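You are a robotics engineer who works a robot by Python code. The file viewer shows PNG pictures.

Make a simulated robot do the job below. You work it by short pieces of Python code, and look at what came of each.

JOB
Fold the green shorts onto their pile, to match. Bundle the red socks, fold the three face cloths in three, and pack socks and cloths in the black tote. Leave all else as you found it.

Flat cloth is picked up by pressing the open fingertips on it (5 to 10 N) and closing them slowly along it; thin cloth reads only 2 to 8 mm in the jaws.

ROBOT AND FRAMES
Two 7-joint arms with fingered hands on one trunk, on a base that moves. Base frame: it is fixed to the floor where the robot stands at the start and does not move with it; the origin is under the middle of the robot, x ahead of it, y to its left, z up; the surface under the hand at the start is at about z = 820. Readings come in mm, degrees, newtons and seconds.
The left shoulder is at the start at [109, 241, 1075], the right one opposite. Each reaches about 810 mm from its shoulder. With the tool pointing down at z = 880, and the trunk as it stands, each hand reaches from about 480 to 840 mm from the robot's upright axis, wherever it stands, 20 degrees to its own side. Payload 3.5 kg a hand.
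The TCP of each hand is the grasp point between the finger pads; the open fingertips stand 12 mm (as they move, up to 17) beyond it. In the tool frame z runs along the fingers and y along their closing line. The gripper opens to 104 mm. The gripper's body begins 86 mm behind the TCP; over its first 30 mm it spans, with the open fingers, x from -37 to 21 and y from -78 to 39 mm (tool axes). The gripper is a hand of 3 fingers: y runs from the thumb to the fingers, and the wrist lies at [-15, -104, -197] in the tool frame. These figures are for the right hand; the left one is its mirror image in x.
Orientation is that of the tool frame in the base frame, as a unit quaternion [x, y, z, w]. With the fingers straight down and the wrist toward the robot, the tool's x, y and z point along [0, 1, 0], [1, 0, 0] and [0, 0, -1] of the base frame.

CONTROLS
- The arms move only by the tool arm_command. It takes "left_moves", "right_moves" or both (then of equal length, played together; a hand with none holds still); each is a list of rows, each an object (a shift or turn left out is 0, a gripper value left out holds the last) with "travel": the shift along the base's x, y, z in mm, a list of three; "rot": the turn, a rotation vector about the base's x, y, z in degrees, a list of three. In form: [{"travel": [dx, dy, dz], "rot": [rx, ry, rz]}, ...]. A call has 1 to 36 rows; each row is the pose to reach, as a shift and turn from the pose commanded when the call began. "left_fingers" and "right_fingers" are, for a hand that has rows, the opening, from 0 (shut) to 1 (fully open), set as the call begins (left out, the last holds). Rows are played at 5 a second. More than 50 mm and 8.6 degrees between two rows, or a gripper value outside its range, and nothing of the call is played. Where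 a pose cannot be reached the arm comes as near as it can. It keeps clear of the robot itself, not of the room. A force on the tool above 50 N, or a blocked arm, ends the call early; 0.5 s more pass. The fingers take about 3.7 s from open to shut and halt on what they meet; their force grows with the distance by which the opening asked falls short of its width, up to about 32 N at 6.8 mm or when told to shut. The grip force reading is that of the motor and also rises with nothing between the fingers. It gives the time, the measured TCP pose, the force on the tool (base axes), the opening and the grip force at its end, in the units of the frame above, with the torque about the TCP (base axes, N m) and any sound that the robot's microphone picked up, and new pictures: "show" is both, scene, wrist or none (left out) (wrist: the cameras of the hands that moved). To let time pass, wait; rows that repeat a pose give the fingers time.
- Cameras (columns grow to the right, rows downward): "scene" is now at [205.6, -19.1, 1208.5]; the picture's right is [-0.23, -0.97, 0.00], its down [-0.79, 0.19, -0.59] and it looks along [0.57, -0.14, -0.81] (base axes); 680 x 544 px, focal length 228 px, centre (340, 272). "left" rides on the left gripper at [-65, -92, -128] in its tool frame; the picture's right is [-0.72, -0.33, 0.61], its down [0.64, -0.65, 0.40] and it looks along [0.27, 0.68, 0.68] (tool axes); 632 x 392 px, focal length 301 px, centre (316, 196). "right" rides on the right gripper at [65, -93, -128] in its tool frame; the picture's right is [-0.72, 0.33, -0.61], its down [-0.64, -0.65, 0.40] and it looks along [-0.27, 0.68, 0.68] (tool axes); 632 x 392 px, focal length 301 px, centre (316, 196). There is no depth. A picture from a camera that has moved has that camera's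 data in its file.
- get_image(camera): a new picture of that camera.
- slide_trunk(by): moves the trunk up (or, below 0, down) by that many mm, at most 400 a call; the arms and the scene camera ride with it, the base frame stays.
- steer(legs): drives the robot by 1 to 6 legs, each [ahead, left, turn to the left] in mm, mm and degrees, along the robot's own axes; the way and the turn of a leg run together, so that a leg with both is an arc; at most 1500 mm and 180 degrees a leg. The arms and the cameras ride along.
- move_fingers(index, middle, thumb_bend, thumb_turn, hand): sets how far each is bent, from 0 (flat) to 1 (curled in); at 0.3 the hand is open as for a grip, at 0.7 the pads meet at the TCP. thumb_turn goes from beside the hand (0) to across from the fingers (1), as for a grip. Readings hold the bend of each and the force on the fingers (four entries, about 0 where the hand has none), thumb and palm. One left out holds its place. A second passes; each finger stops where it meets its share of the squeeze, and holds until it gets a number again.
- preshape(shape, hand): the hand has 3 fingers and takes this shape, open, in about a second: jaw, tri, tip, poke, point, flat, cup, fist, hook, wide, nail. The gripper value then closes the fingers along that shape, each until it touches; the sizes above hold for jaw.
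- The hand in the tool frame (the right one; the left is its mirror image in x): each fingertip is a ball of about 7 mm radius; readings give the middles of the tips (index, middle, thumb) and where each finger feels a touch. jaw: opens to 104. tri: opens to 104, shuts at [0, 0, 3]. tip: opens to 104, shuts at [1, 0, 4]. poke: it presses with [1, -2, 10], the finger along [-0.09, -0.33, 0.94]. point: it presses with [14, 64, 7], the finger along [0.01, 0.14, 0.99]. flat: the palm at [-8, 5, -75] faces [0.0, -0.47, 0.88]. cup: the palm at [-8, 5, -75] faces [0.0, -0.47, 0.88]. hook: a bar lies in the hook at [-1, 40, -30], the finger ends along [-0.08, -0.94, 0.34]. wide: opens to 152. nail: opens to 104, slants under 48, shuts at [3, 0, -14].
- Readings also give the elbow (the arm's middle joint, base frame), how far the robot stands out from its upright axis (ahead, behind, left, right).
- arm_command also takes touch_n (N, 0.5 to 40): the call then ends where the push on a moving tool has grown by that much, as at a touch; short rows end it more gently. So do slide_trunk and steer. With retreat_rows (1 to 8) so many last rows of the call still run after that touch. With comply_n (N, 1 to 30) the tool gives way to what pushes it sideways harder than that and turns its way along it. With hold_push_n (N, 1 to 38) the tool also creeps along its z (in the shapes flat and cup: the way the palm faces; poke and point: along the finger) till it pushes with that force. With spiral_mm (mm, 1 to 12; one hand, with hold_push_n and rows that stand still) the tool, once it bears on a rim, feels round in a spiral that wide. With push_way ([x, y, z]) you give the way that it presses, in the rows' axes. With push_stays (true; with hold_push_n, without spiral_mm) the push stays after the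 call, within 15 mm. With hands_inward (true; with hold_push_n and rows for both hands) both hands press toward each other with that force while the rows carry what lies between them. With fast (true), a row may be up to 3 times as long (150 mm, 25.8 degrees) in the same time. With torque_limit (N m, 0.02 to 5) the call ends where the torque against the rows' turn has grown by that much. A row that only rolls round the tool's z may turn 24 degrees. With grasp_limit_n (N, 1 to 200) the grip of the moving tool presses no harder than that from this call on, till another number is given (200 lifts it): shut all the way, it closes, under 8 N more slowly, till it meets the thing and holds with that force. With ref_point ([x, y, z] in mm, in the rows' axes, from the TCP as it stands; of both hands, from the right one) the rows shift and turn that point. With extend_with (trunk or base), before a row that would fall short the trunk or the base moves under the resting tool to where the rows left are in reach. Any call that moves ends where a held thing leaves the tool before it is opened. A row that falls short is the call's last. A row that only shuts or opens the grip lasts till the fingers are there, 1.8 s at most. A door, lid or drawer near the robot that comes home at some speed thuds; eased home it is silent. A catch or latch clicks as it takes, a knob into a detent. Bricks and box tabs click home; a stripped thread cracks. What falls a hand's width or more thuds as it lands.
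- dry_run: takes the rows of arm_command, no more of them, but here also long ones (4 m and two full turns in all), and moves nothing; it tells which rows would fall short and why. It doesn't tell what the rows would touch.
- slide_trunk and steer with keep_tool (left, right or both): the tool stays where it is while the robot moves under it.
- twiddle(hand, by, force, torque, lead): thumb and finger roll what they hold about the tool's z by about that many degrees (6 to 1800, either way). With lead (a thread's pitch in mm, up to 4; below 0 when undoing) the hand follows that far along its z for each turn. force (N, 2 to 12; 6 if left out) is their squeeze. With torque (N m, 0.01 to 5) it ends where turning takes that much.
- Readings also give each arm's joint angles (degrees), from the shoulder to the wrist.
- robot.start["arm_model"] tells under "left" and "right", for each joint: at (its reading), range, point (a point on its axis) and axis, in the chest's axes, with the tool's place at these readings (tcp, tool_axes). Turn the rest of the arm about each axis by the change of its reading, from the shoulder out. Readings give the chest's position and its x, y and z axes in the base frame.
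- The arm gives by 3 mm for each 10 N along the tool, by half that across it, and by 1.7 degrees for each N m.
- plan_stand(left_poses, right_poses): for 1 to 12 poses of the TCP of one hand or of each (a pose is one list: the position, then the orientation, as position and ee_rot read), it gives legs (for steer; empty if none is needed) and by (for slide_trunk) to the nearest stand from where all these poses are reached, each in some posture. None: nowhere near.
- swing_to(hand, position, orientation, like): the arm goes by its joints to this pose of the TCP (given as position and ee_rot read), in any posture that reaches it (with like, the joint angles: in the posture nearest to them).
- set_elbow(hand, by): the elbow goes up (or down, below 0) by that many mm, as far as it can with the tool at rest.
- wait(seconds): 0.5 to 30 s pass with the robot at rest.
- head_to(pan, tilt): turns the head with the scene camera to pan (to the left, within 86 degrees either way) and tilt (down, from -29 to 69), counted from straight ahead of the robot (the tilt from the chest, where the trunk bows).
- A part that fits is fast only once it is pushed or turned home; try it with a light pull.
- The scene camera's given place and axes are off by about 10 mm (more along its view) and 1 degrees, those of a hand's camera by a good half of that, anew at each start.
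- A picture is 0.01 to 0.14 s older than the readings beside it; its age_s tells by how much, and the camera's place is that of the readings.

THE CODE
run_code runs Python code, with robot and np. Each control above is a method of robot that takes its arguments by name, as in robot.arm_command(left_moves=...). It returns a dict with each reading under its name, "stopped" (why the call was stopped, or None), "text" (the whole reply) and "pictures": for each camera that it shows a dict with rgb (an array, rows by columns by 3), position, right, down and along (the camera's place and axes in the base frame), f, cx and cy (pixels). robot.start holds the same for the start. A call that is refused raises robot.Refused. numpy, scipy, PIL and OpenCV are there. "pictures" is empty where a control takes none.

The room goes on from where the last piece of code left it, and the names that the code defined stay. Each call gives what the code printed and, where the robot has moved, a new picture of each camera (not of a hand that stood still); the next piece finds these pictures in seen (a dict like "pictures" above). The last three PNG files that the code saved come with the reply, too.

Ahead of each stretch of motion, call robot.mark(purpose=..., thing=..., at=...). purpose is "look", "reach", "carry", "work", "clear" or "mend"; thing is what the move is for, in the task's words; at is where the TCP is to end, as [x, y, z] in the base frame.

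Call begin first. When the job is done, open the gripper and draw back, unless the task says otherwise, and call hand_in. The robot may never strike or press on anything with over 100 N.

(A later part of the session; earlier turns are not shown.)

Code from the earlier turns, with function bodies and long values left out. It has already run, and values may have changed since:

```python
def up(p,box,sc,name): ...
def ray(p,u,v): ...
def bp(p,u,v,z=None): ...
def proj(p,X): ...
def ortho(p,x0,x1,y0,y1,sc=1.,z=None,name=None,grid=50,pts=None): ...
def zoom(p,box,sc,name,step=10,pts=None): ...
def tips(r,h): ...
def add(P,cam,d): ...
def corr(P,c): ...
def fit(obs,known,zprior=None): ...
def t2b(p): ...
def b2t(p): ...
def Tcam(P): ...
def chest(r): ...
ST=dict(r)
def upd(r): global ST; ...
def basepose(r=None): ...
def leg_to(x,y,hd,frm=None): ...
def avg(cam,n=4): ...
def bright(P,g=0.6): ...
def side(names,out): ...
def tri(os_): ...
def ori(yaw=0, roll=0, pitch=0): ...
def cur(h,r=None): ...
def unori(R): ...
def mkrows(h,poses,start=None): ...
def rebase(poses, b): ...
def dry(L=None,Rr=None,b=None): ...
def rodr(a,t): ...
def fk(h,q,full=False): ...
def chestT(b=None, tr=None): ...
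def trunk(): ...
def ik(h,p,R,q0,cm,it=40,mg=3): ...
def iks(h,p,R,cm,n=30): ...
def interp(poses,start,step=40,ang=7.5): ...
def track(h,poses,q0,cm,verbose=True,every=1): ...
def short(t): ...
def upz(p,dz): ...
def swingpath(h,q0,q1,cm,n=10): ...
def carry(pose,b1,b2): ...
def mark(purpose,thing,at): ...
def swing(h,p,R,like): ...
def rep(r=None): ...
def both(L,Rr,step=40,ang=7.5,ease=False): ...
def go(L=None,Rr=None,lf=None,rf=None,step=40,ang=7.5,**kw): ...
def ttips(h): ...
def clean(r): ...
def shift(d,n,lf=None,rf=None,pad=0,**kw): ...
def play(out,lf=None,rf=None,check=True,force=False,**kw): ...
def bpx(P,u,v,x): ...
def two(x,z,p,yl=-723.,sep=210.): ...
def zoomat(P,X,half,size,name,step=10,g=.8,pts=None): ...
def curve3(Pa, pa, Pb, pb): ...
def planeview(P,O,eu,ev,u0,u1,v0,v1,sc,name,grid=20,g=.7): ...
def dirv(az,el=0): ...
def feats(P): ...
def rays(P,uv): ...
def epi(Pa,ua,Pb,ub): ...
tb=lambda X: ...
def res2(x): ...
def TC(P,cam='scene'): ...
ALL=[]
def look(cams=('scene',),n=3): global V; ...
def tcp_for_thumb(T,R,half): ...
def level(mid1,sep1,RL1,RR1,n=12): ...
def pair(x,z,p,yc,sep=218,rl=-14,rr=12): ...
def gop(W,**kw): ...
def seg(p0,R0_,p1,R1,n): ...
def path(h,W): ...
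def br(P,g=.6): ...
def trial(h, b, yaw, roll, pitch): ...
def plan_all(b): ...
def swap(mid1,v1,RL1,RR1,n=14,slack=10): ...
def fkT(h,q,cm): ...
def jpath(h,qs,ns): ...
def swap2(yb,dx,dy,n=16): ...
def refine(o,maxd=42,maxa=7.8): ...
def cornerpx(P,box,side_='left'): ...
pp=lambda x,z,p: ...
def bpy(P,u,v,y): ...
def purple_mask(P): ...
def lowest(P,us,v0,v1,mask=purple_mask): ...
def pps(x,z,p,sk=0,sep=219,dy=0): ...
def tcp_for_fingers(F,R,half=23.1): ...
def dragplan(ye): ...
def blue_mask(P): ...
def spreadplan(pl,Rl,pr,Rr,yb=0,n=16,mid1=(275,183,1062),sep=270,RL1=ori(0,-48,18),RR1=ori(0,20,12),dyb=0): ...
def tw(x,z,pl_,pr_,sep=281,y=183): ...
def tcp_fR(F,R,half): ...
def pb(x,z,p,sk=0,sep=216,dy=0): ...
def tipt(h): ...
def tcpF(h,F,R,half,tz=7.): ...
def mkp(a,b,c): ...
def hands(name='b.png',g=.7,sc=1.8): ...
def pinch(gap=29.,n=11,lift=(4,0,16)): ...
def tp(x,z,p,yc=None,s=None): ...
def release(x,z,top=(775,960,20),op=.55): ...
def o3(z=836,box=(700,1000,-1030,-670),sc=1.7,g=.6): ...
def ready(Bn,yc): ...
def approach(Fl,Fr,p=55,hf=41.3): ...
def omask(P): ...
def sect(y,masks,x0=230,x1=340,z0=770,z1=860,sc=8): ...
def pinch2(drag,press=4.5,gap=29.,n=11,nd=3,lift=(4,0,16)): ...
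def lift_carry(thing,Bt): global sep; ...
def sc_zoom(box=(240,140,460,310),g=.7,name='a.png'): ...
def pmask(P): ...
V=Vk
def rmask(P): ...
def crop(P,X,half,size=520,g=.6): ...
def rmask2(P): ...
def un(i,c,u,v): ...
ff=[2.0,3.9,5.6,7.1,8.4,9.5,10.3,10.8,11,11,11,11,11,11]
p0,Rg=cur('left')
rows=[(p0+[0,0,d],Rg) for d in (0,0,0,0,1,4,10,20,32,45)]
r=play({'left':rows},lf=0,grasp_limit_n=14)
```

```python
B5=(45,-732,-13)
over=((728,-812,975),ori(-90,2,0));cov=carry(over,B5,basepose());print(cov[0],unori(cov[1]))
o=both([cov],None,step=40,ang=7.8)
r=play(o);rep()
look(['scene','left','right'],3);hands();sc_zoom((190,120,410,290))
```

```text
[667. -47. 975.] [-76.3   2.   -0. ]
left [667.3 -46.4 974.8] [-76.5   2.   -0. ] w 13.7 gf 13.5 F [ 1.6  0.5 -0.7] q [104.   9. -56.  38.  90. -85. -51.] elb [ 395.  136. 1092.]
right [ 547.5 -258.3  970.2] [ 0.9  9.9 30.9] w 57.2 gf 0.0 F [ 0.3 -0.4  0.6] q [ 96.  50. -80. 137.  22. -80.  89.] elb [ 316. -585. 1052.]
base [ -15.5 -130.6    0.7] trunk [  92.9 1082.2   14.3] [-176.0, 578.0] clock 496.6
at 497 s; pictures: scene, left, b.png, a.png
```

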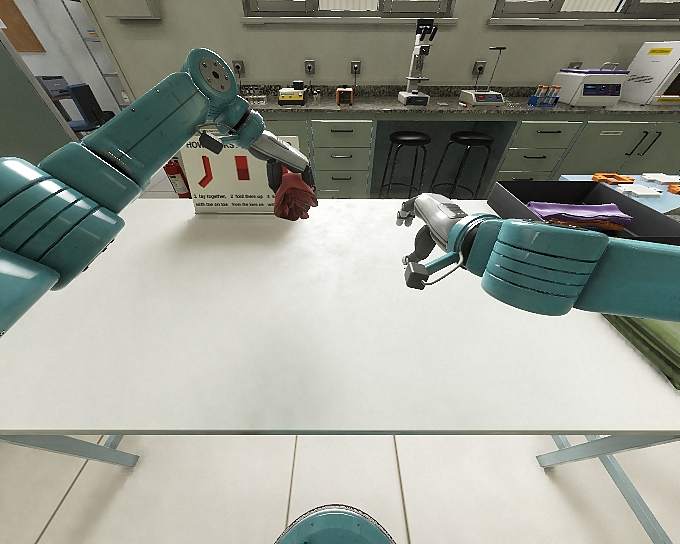

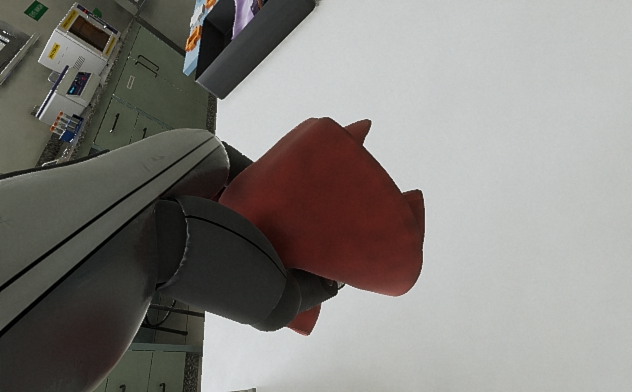

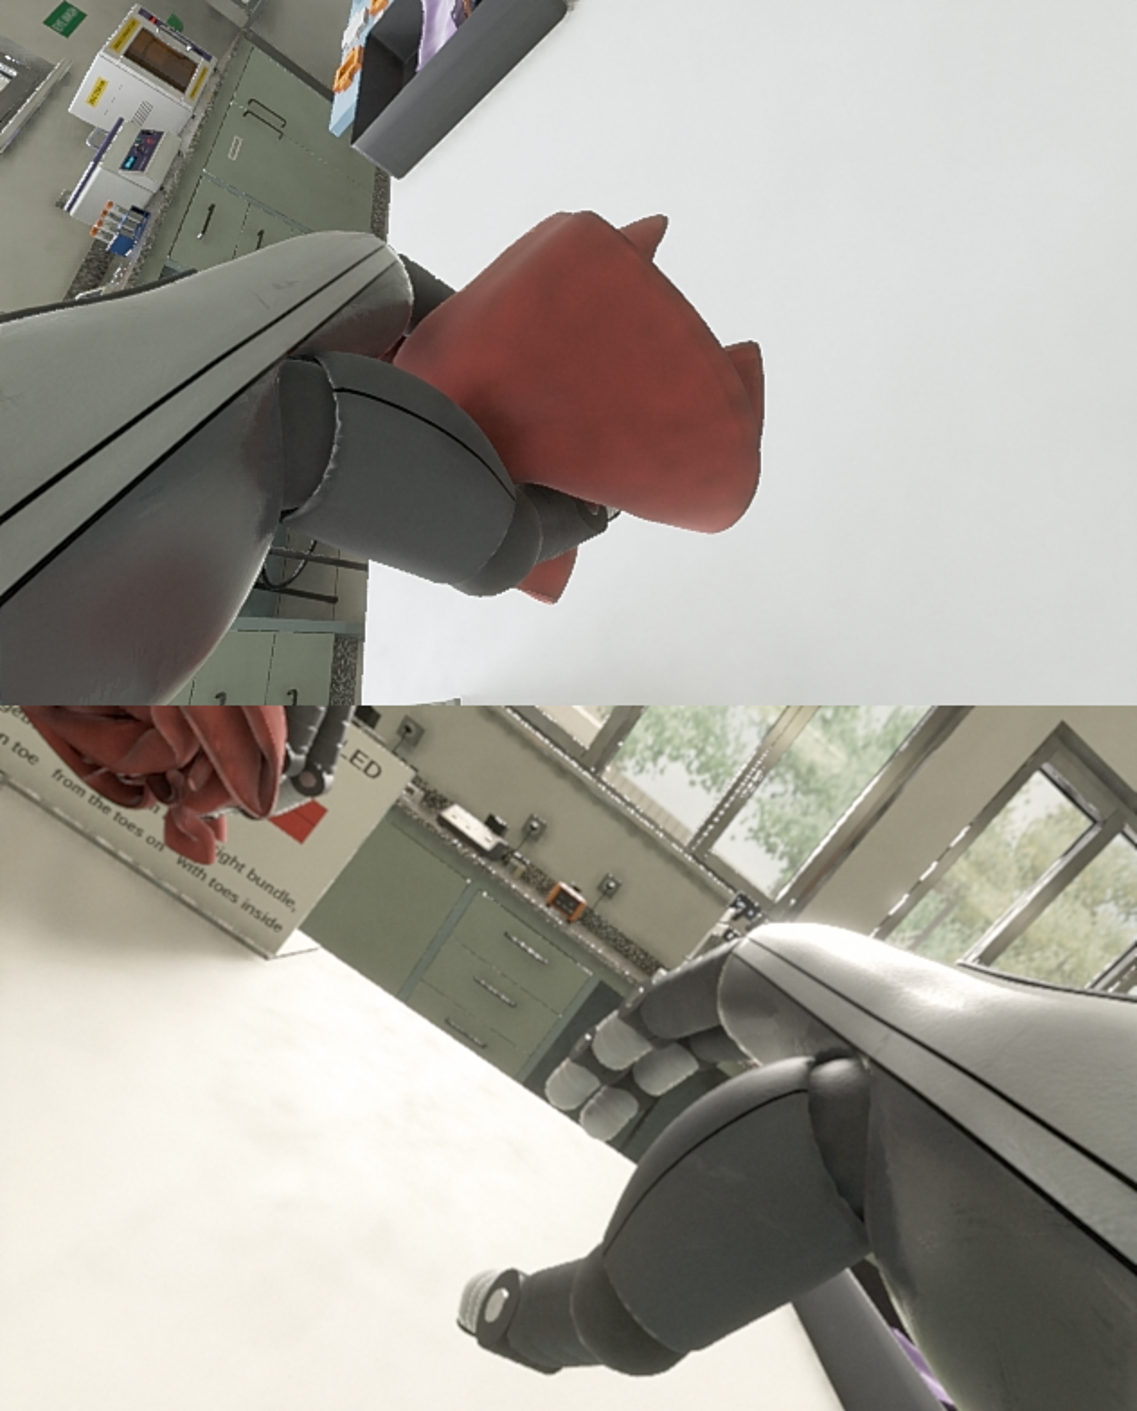

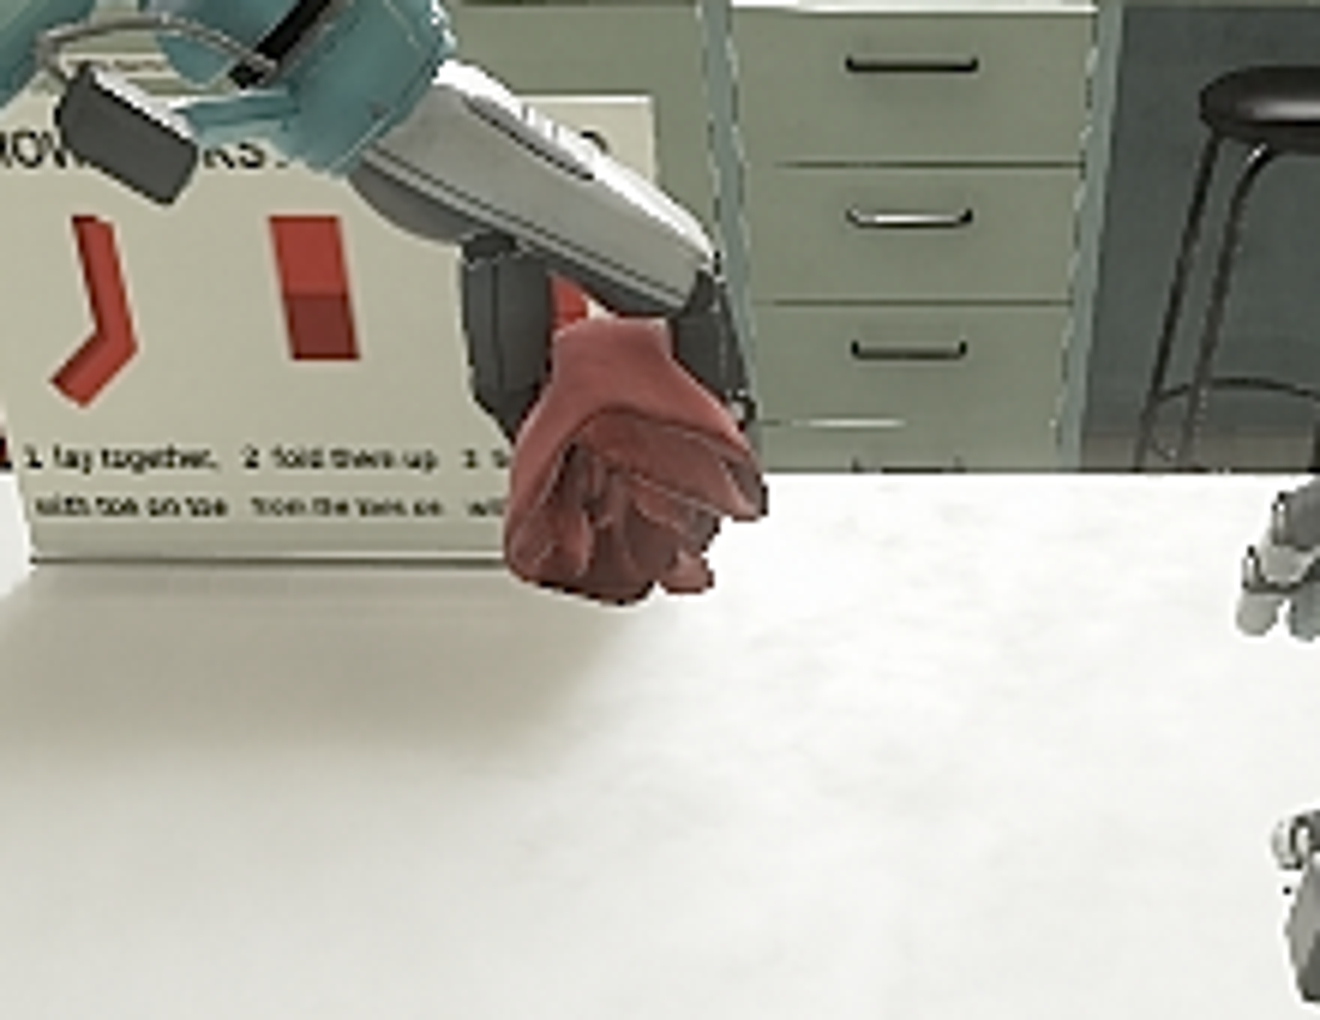

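```python
Vh=[(ALL[-2][1]['scene'],(np.array([645.6,110.3,873.4]),ori(.2,.2,-.3))),(V['scene'],cur('left')),(V['left'],cur('left'))]
r=upd(robot.steer(legs=[leg_to(*B5)]));print(clean(r));rep()
look(['scene','left','right'],3);hands();sc_zoom((190,130,410,300))
P1=Vh[1][0];P2=Vh[2][0];p_,R_=Vh[1][1];P0=Vh[0][0]
for nm,a,b in [('tip',(317.5,204),(370,121)),('low',(296,220),(424,192)),('heelR',(275,213),(400,295))]:
    X,e=tri([(P1,a),(P2,b)]);print(nm,R_.inv().apply(X-p_),e)
for nm,a,b in [('tip',(256,232),(375,137)),('heelR',(237,261),(390,314)),('heelL',(216.5,257),(300,335))]:
    X,e=tri([(P0,a),(ALL[-3][1]['left'],b)]);print(nm,Vh[0][1][1].inv().apply(X-Vh[0][1][0]),e)
```

```text
[]
left [ 727.6 -826.6  974.7] [-90.2   2.   -0.2] w 13.7 gf 13.9 F [ 1.1 -0.3 -0.4] q [104.  10. -56.  38.  90. -85. -50.] elb [ 508. -583. 1092.]
right [  560.2 -1003.6   970.1] [-13.   10.   30.9] w 57.2 gf 0.1 F [-0.3 -0.4  0.8] q [ 96.  50. -80. 137.  22. -80.  89.] elb [  256. -1264.  1052.]
base [  45.3 -750.   -13.3] trunk [  90.6 1082.2   14.3] [-176.0, 578.0] clock 516.2
tip [-69.6  35.6 -29.2] [4.160526356470746, 14.77778440109726]
low [-67.7  -6.   -3.8] [1.8721303127878466, 7.791448528272905]
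heelR [-33.  -42.5  -5.4] [0.6531750561431443, 3.310824292165545]
tip [-68.4  -8.2 -51.8] [0.45471316812660295, 2.743331349811184]
heelR [-23.8 -46.2  -1.2] [0.15204807655678226, 0.7213355303691404]
heelL [ 29.2 -27.6   3.2] [0.47463449283964027, 1.8659238477532767]
at 517 s; pictures: scene, right, left, b.png, a.png
```

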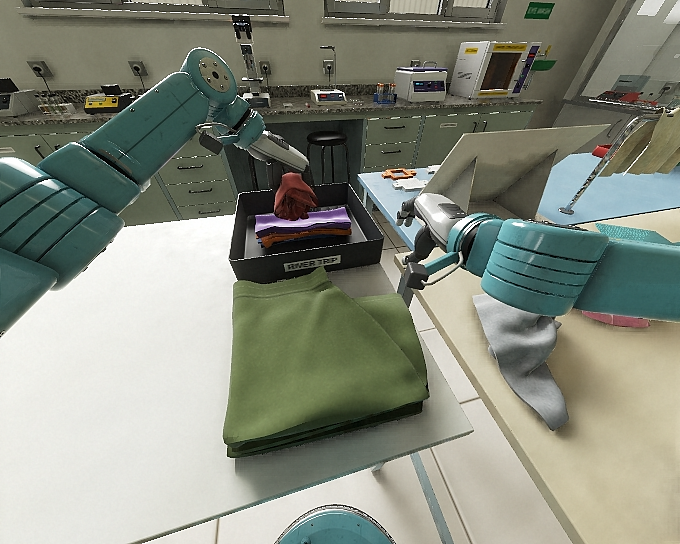

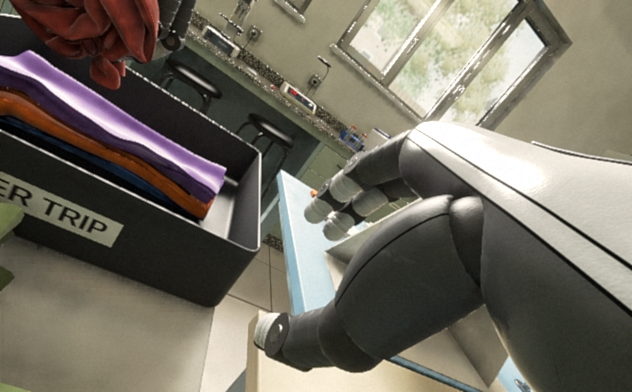

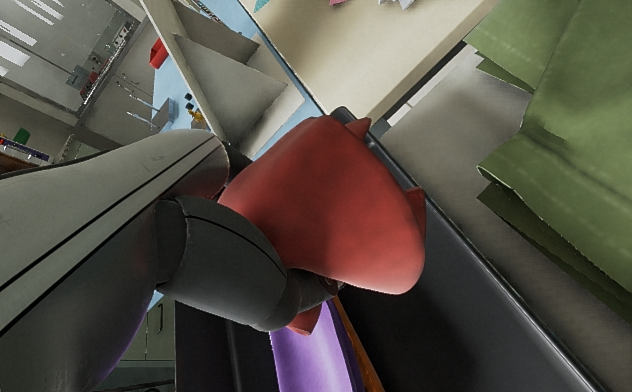

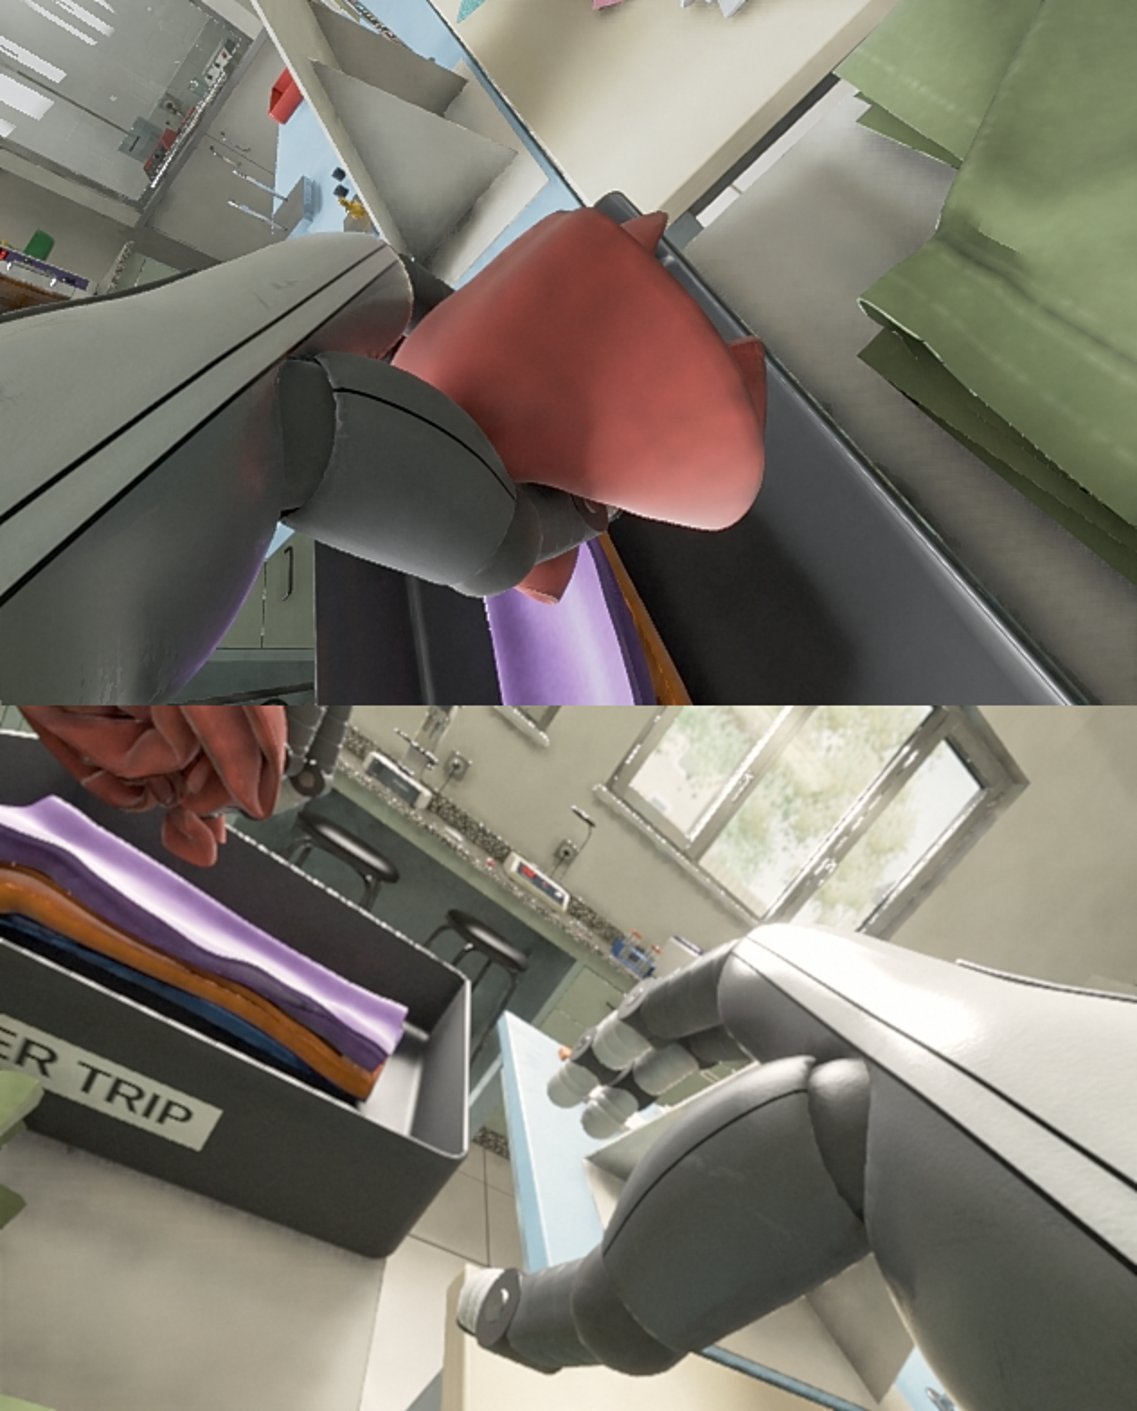

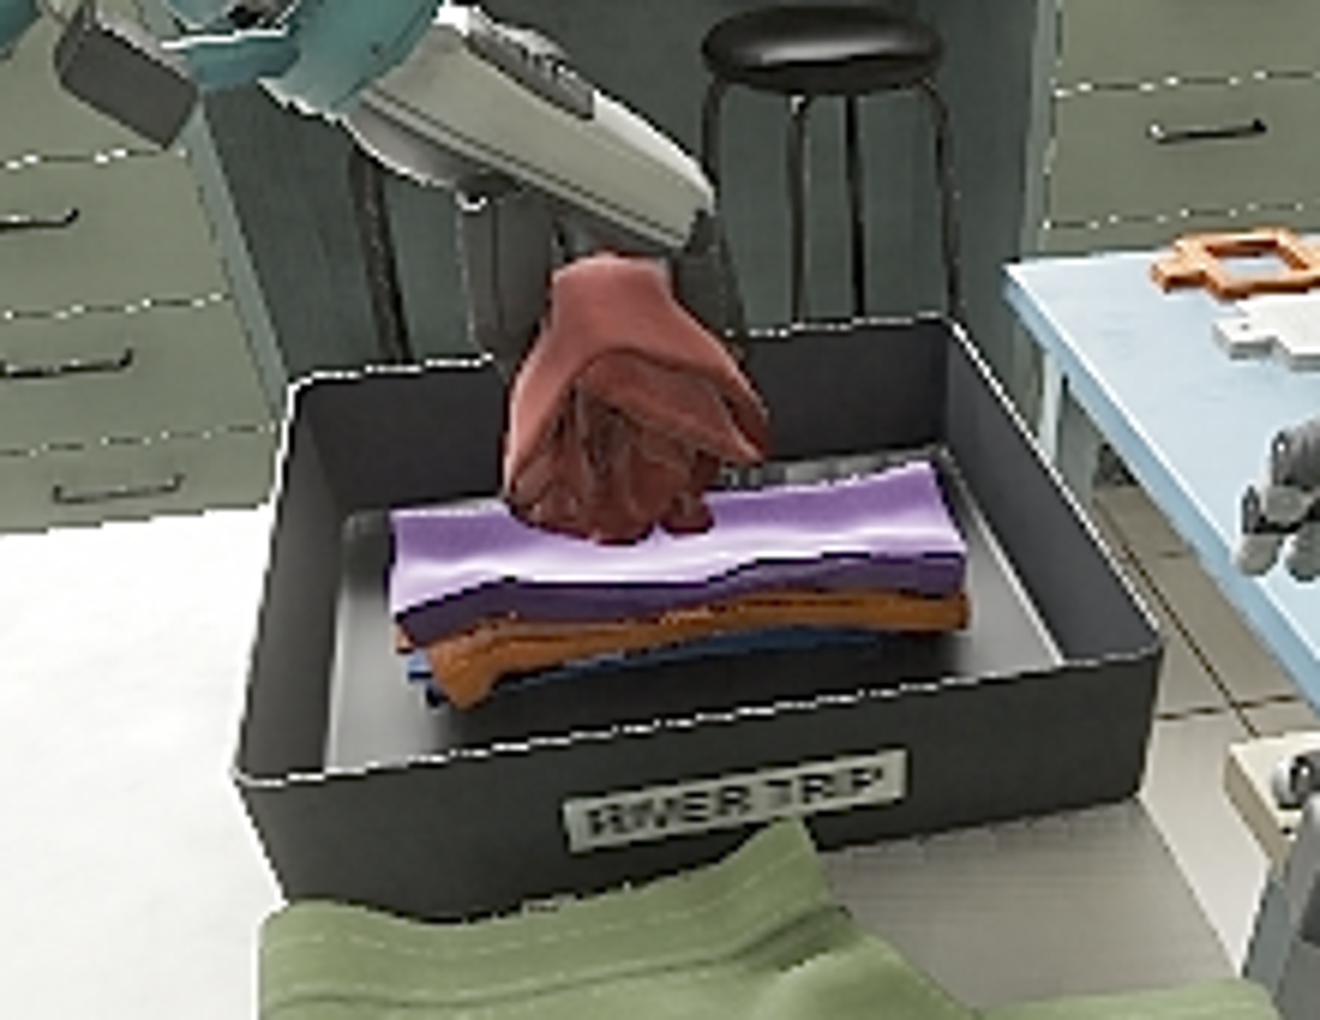

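```python
Pl=V['left'];print('stack edge',bp(Pl,362,380,880),bp(Pl,380,385,855),'rim',bp(Pl,560,352,901),bp(Pl,440,215,901))
Rp=ori(-90,1,0)
L=path('left',[((736,-826,925),Rp,2),((736,-826,880),Rp,2),((735,-826,850),Rp,2)])
mark('carry','red socks',(735,-826,838))
r=play({'left':L});rep()
look(['scene','left','right'],3);hands();sc_zoom((190,130,410,300))
```

```text
stack edge [ 784.  -785.7  880. ] [ 785.  -781.9  855. ] rim [ 663.6 -744.8  901. ] [ 663.4 -840.5  901. ]
left [ 734.7 -825.1  850. ] [-90.    1.1   0.2] w 13.7 gf 14.0 F [ 1.4 -0.4 -0.1] q [ 91.   9. -56.  37.  86. -76. -58.] elb [ 503. -582. 1025.]
right [  560.2 -1003.    970.3] [-13.    9.9  31.1] w 57.2 gf 0.1 F [ 0.1 -0.2  1.1] q [ 96.  50. -80. 137.  22. -80.  89.] elb [  256. -1264.  1052.]
base [  45.3 -749.8  -13.3] trunk [  90.6 1082.2   14.3] [-176.0, 578.0] clock 518.4
at 518 s; pictures: scene, left, b.png, a.png
```

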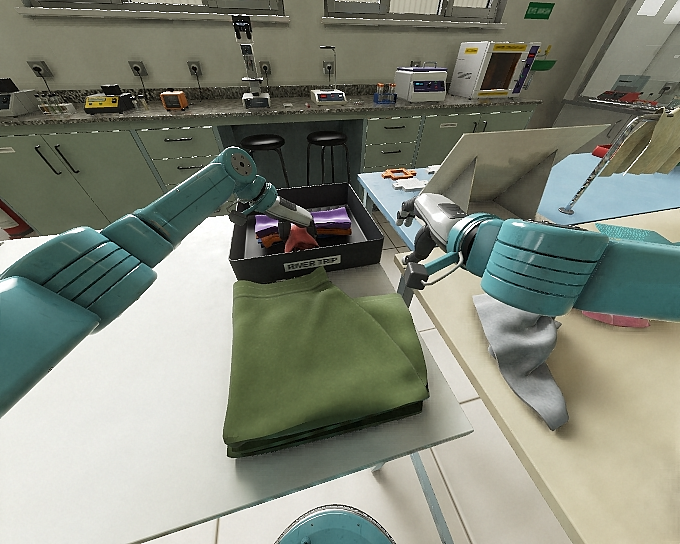

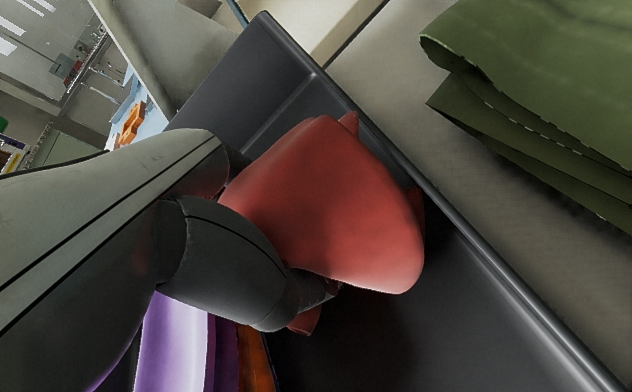

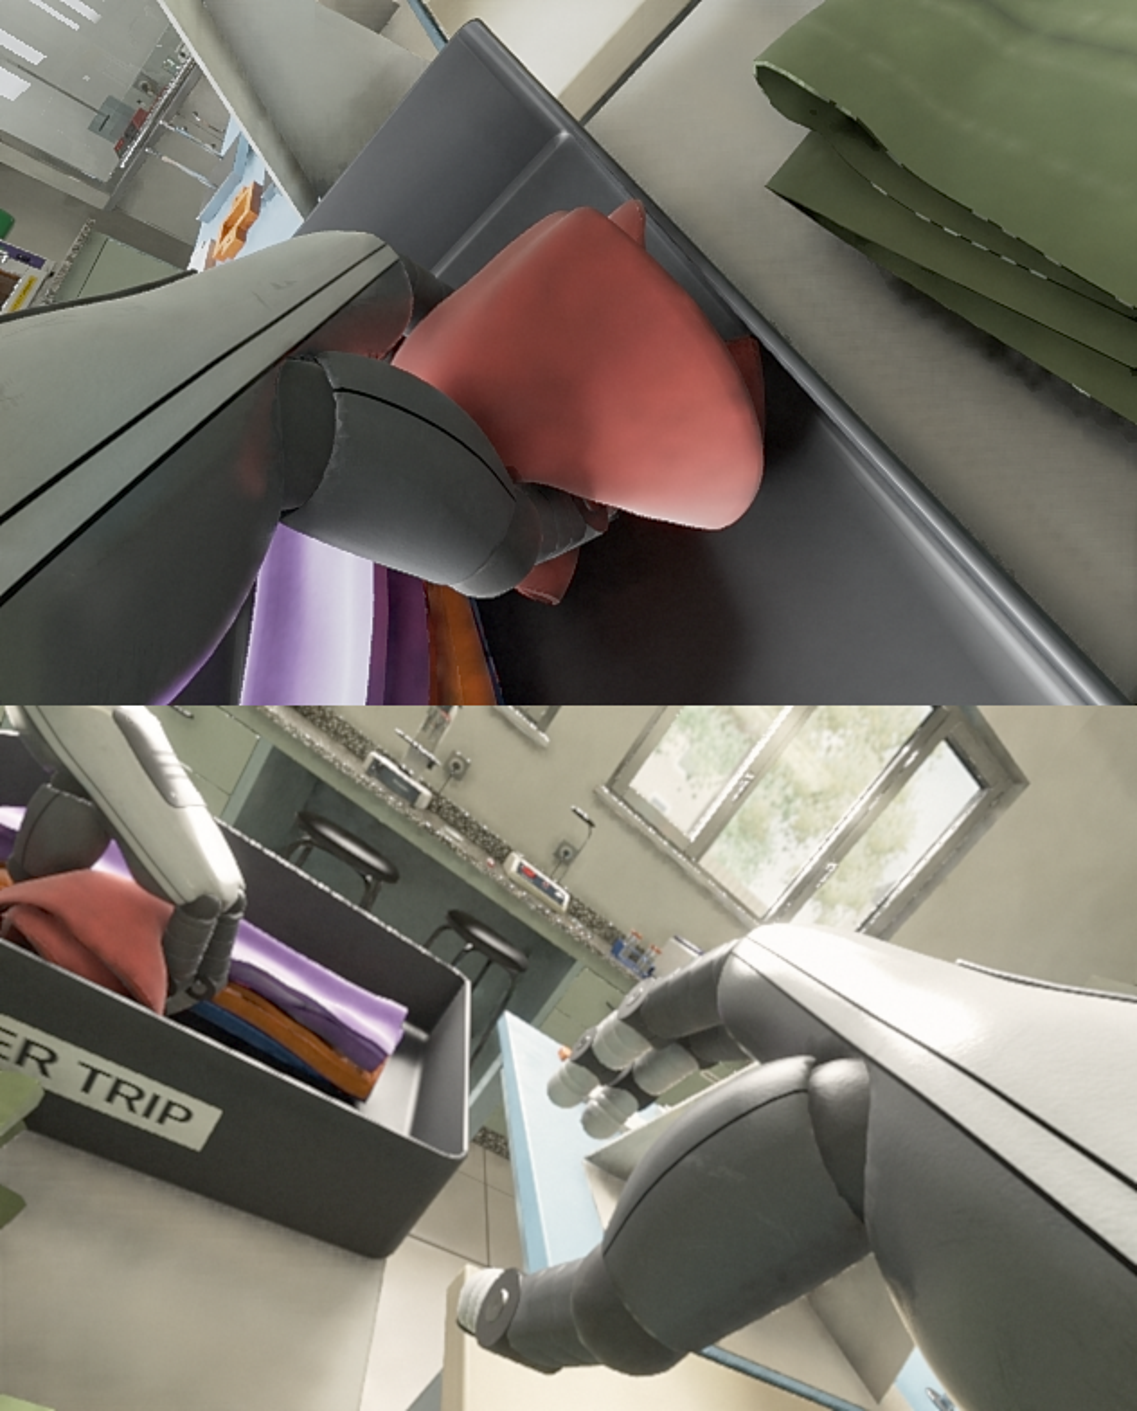

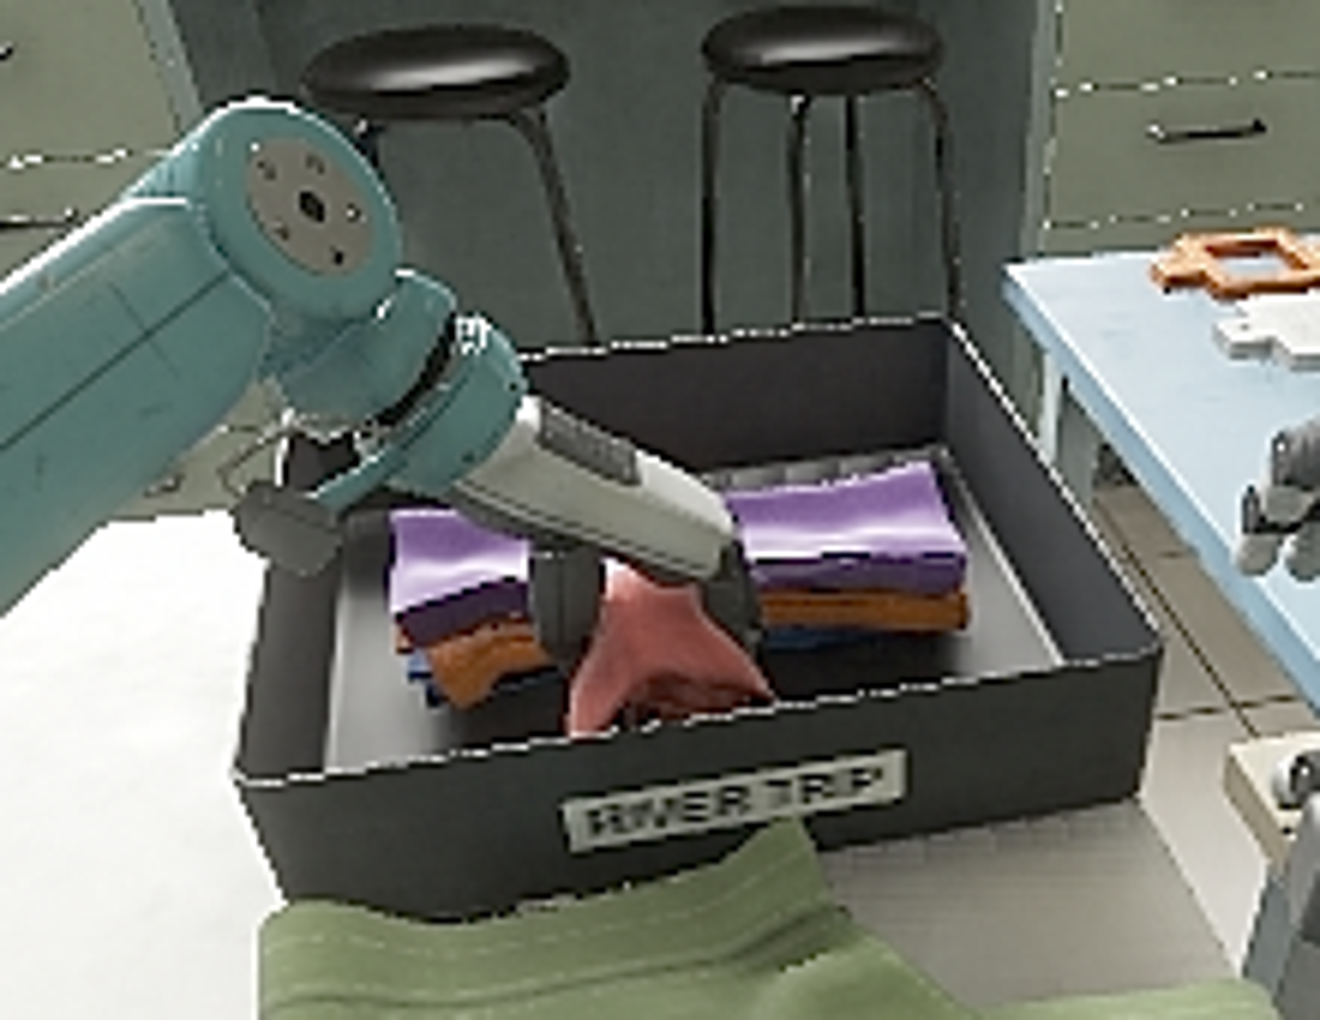

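```python
r=shift({'left':(3,0,-15)},5,touch_n=3.);rep();print(ttips('left'))
look(['scene','left','right'],2);hands()
```

```text
STOPPED: stopped in row 5 (left hand): the force on the tool changed by as much as was asked; the commanded pose now lies on the row's line, as far along as the tool got
["stopped in row 5 (left hand): the force on the tool changed by as much as was asked; the commanded pose now lies on the row's line, as far along as the tool got"]
left [ 737.7 -825.9  837.4] [-90.    1.1   0.2] w 13.7 gf 14.1 F [-0.4 -0.1  1. ] q [ 91.   8. -55.  33.  86. -75. -60.] elb [ 502. -591. 1024.]
right [  560.1 -1003.    970.2] [-13.    9.8  30.9] w 57.2 gf 0.0 F [ 0.1 -0.2  0.7] q [ 96.  50. -80. 137.  22. -80.  89.] elb [  256. -1264.  1052.]
base [  45.3 -749.8  -13.3] trunk [  90.6 1082.2   14.3] [-176.0, 578.0] clock 520.2
[[ 732.2 -836.2  833.7]
 [ 748.2 -836.3  835.9]
 [ 733.9 -816.   836.8]]
at 520 s; pictures: scene, left, b.png
```

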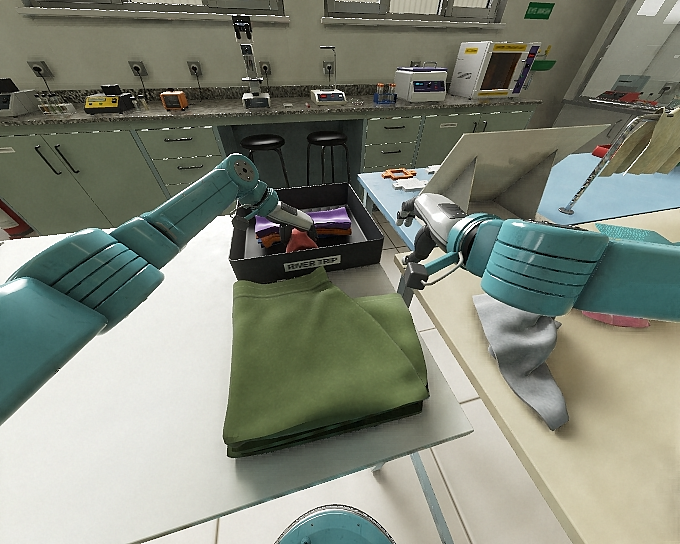

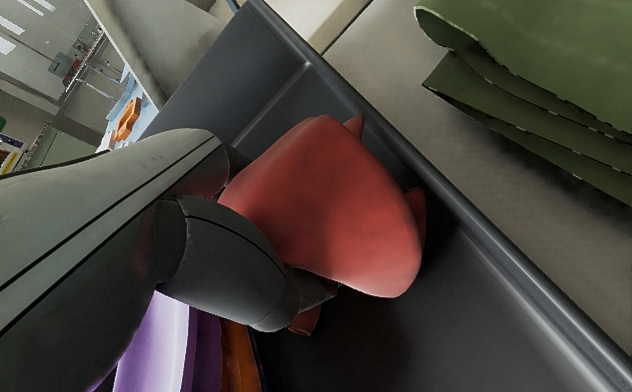

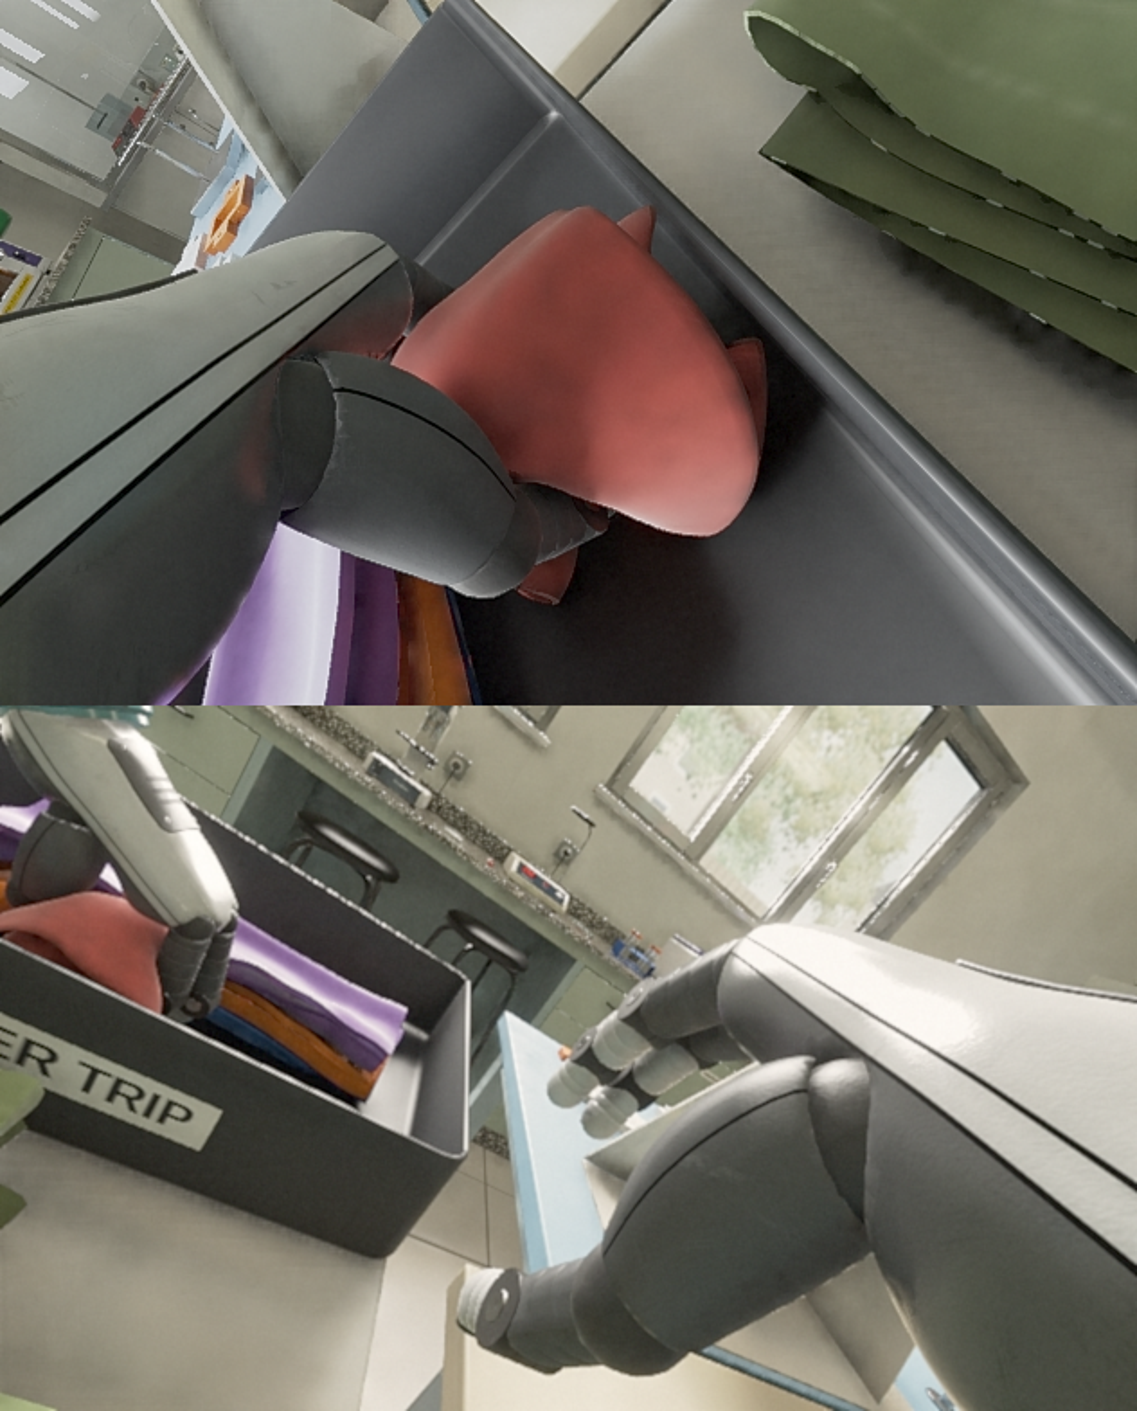

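```python
mark('clear','red socks',(730,-815,985))
r=shift({'left':(0,0,3)},2,pad=12,lf=.88);rep();print(ttips('left'))
look(['scene','left','right'],3);hands();sc_zoom((190,130,410,300))
```

```text
left [ 737.7 -825.9  839.9] [-90.1   1.1   0.2] w 133.6 gf 0.0 F [-0.6 -0.3 -0.5] q [ 91.   8. -55.  33.  86. -75. -60.] elb [ 503. -590. 1025.]
right [  560.2 -1003.    970.2] [-13.    9.8  30.9] w 57.2 gf 0.1 F [ 0.1 -0.5  0.6] q [ 96.  50. -80. 137.  22. -80.  89.] elb [  256. -1264.  1052.]
base [  45.3 -749.8  -13.3] trunk [  90.7 1082.2   14.3] [-176.0, 578.0] clock 523.1
[[ 731.8 -899.5  848. ]
 [ 749.  -900.   845.5]
 [ 737.3 -752.1  846.3]]
at 523 s; pictures: scene, left, b.png, a.png
```

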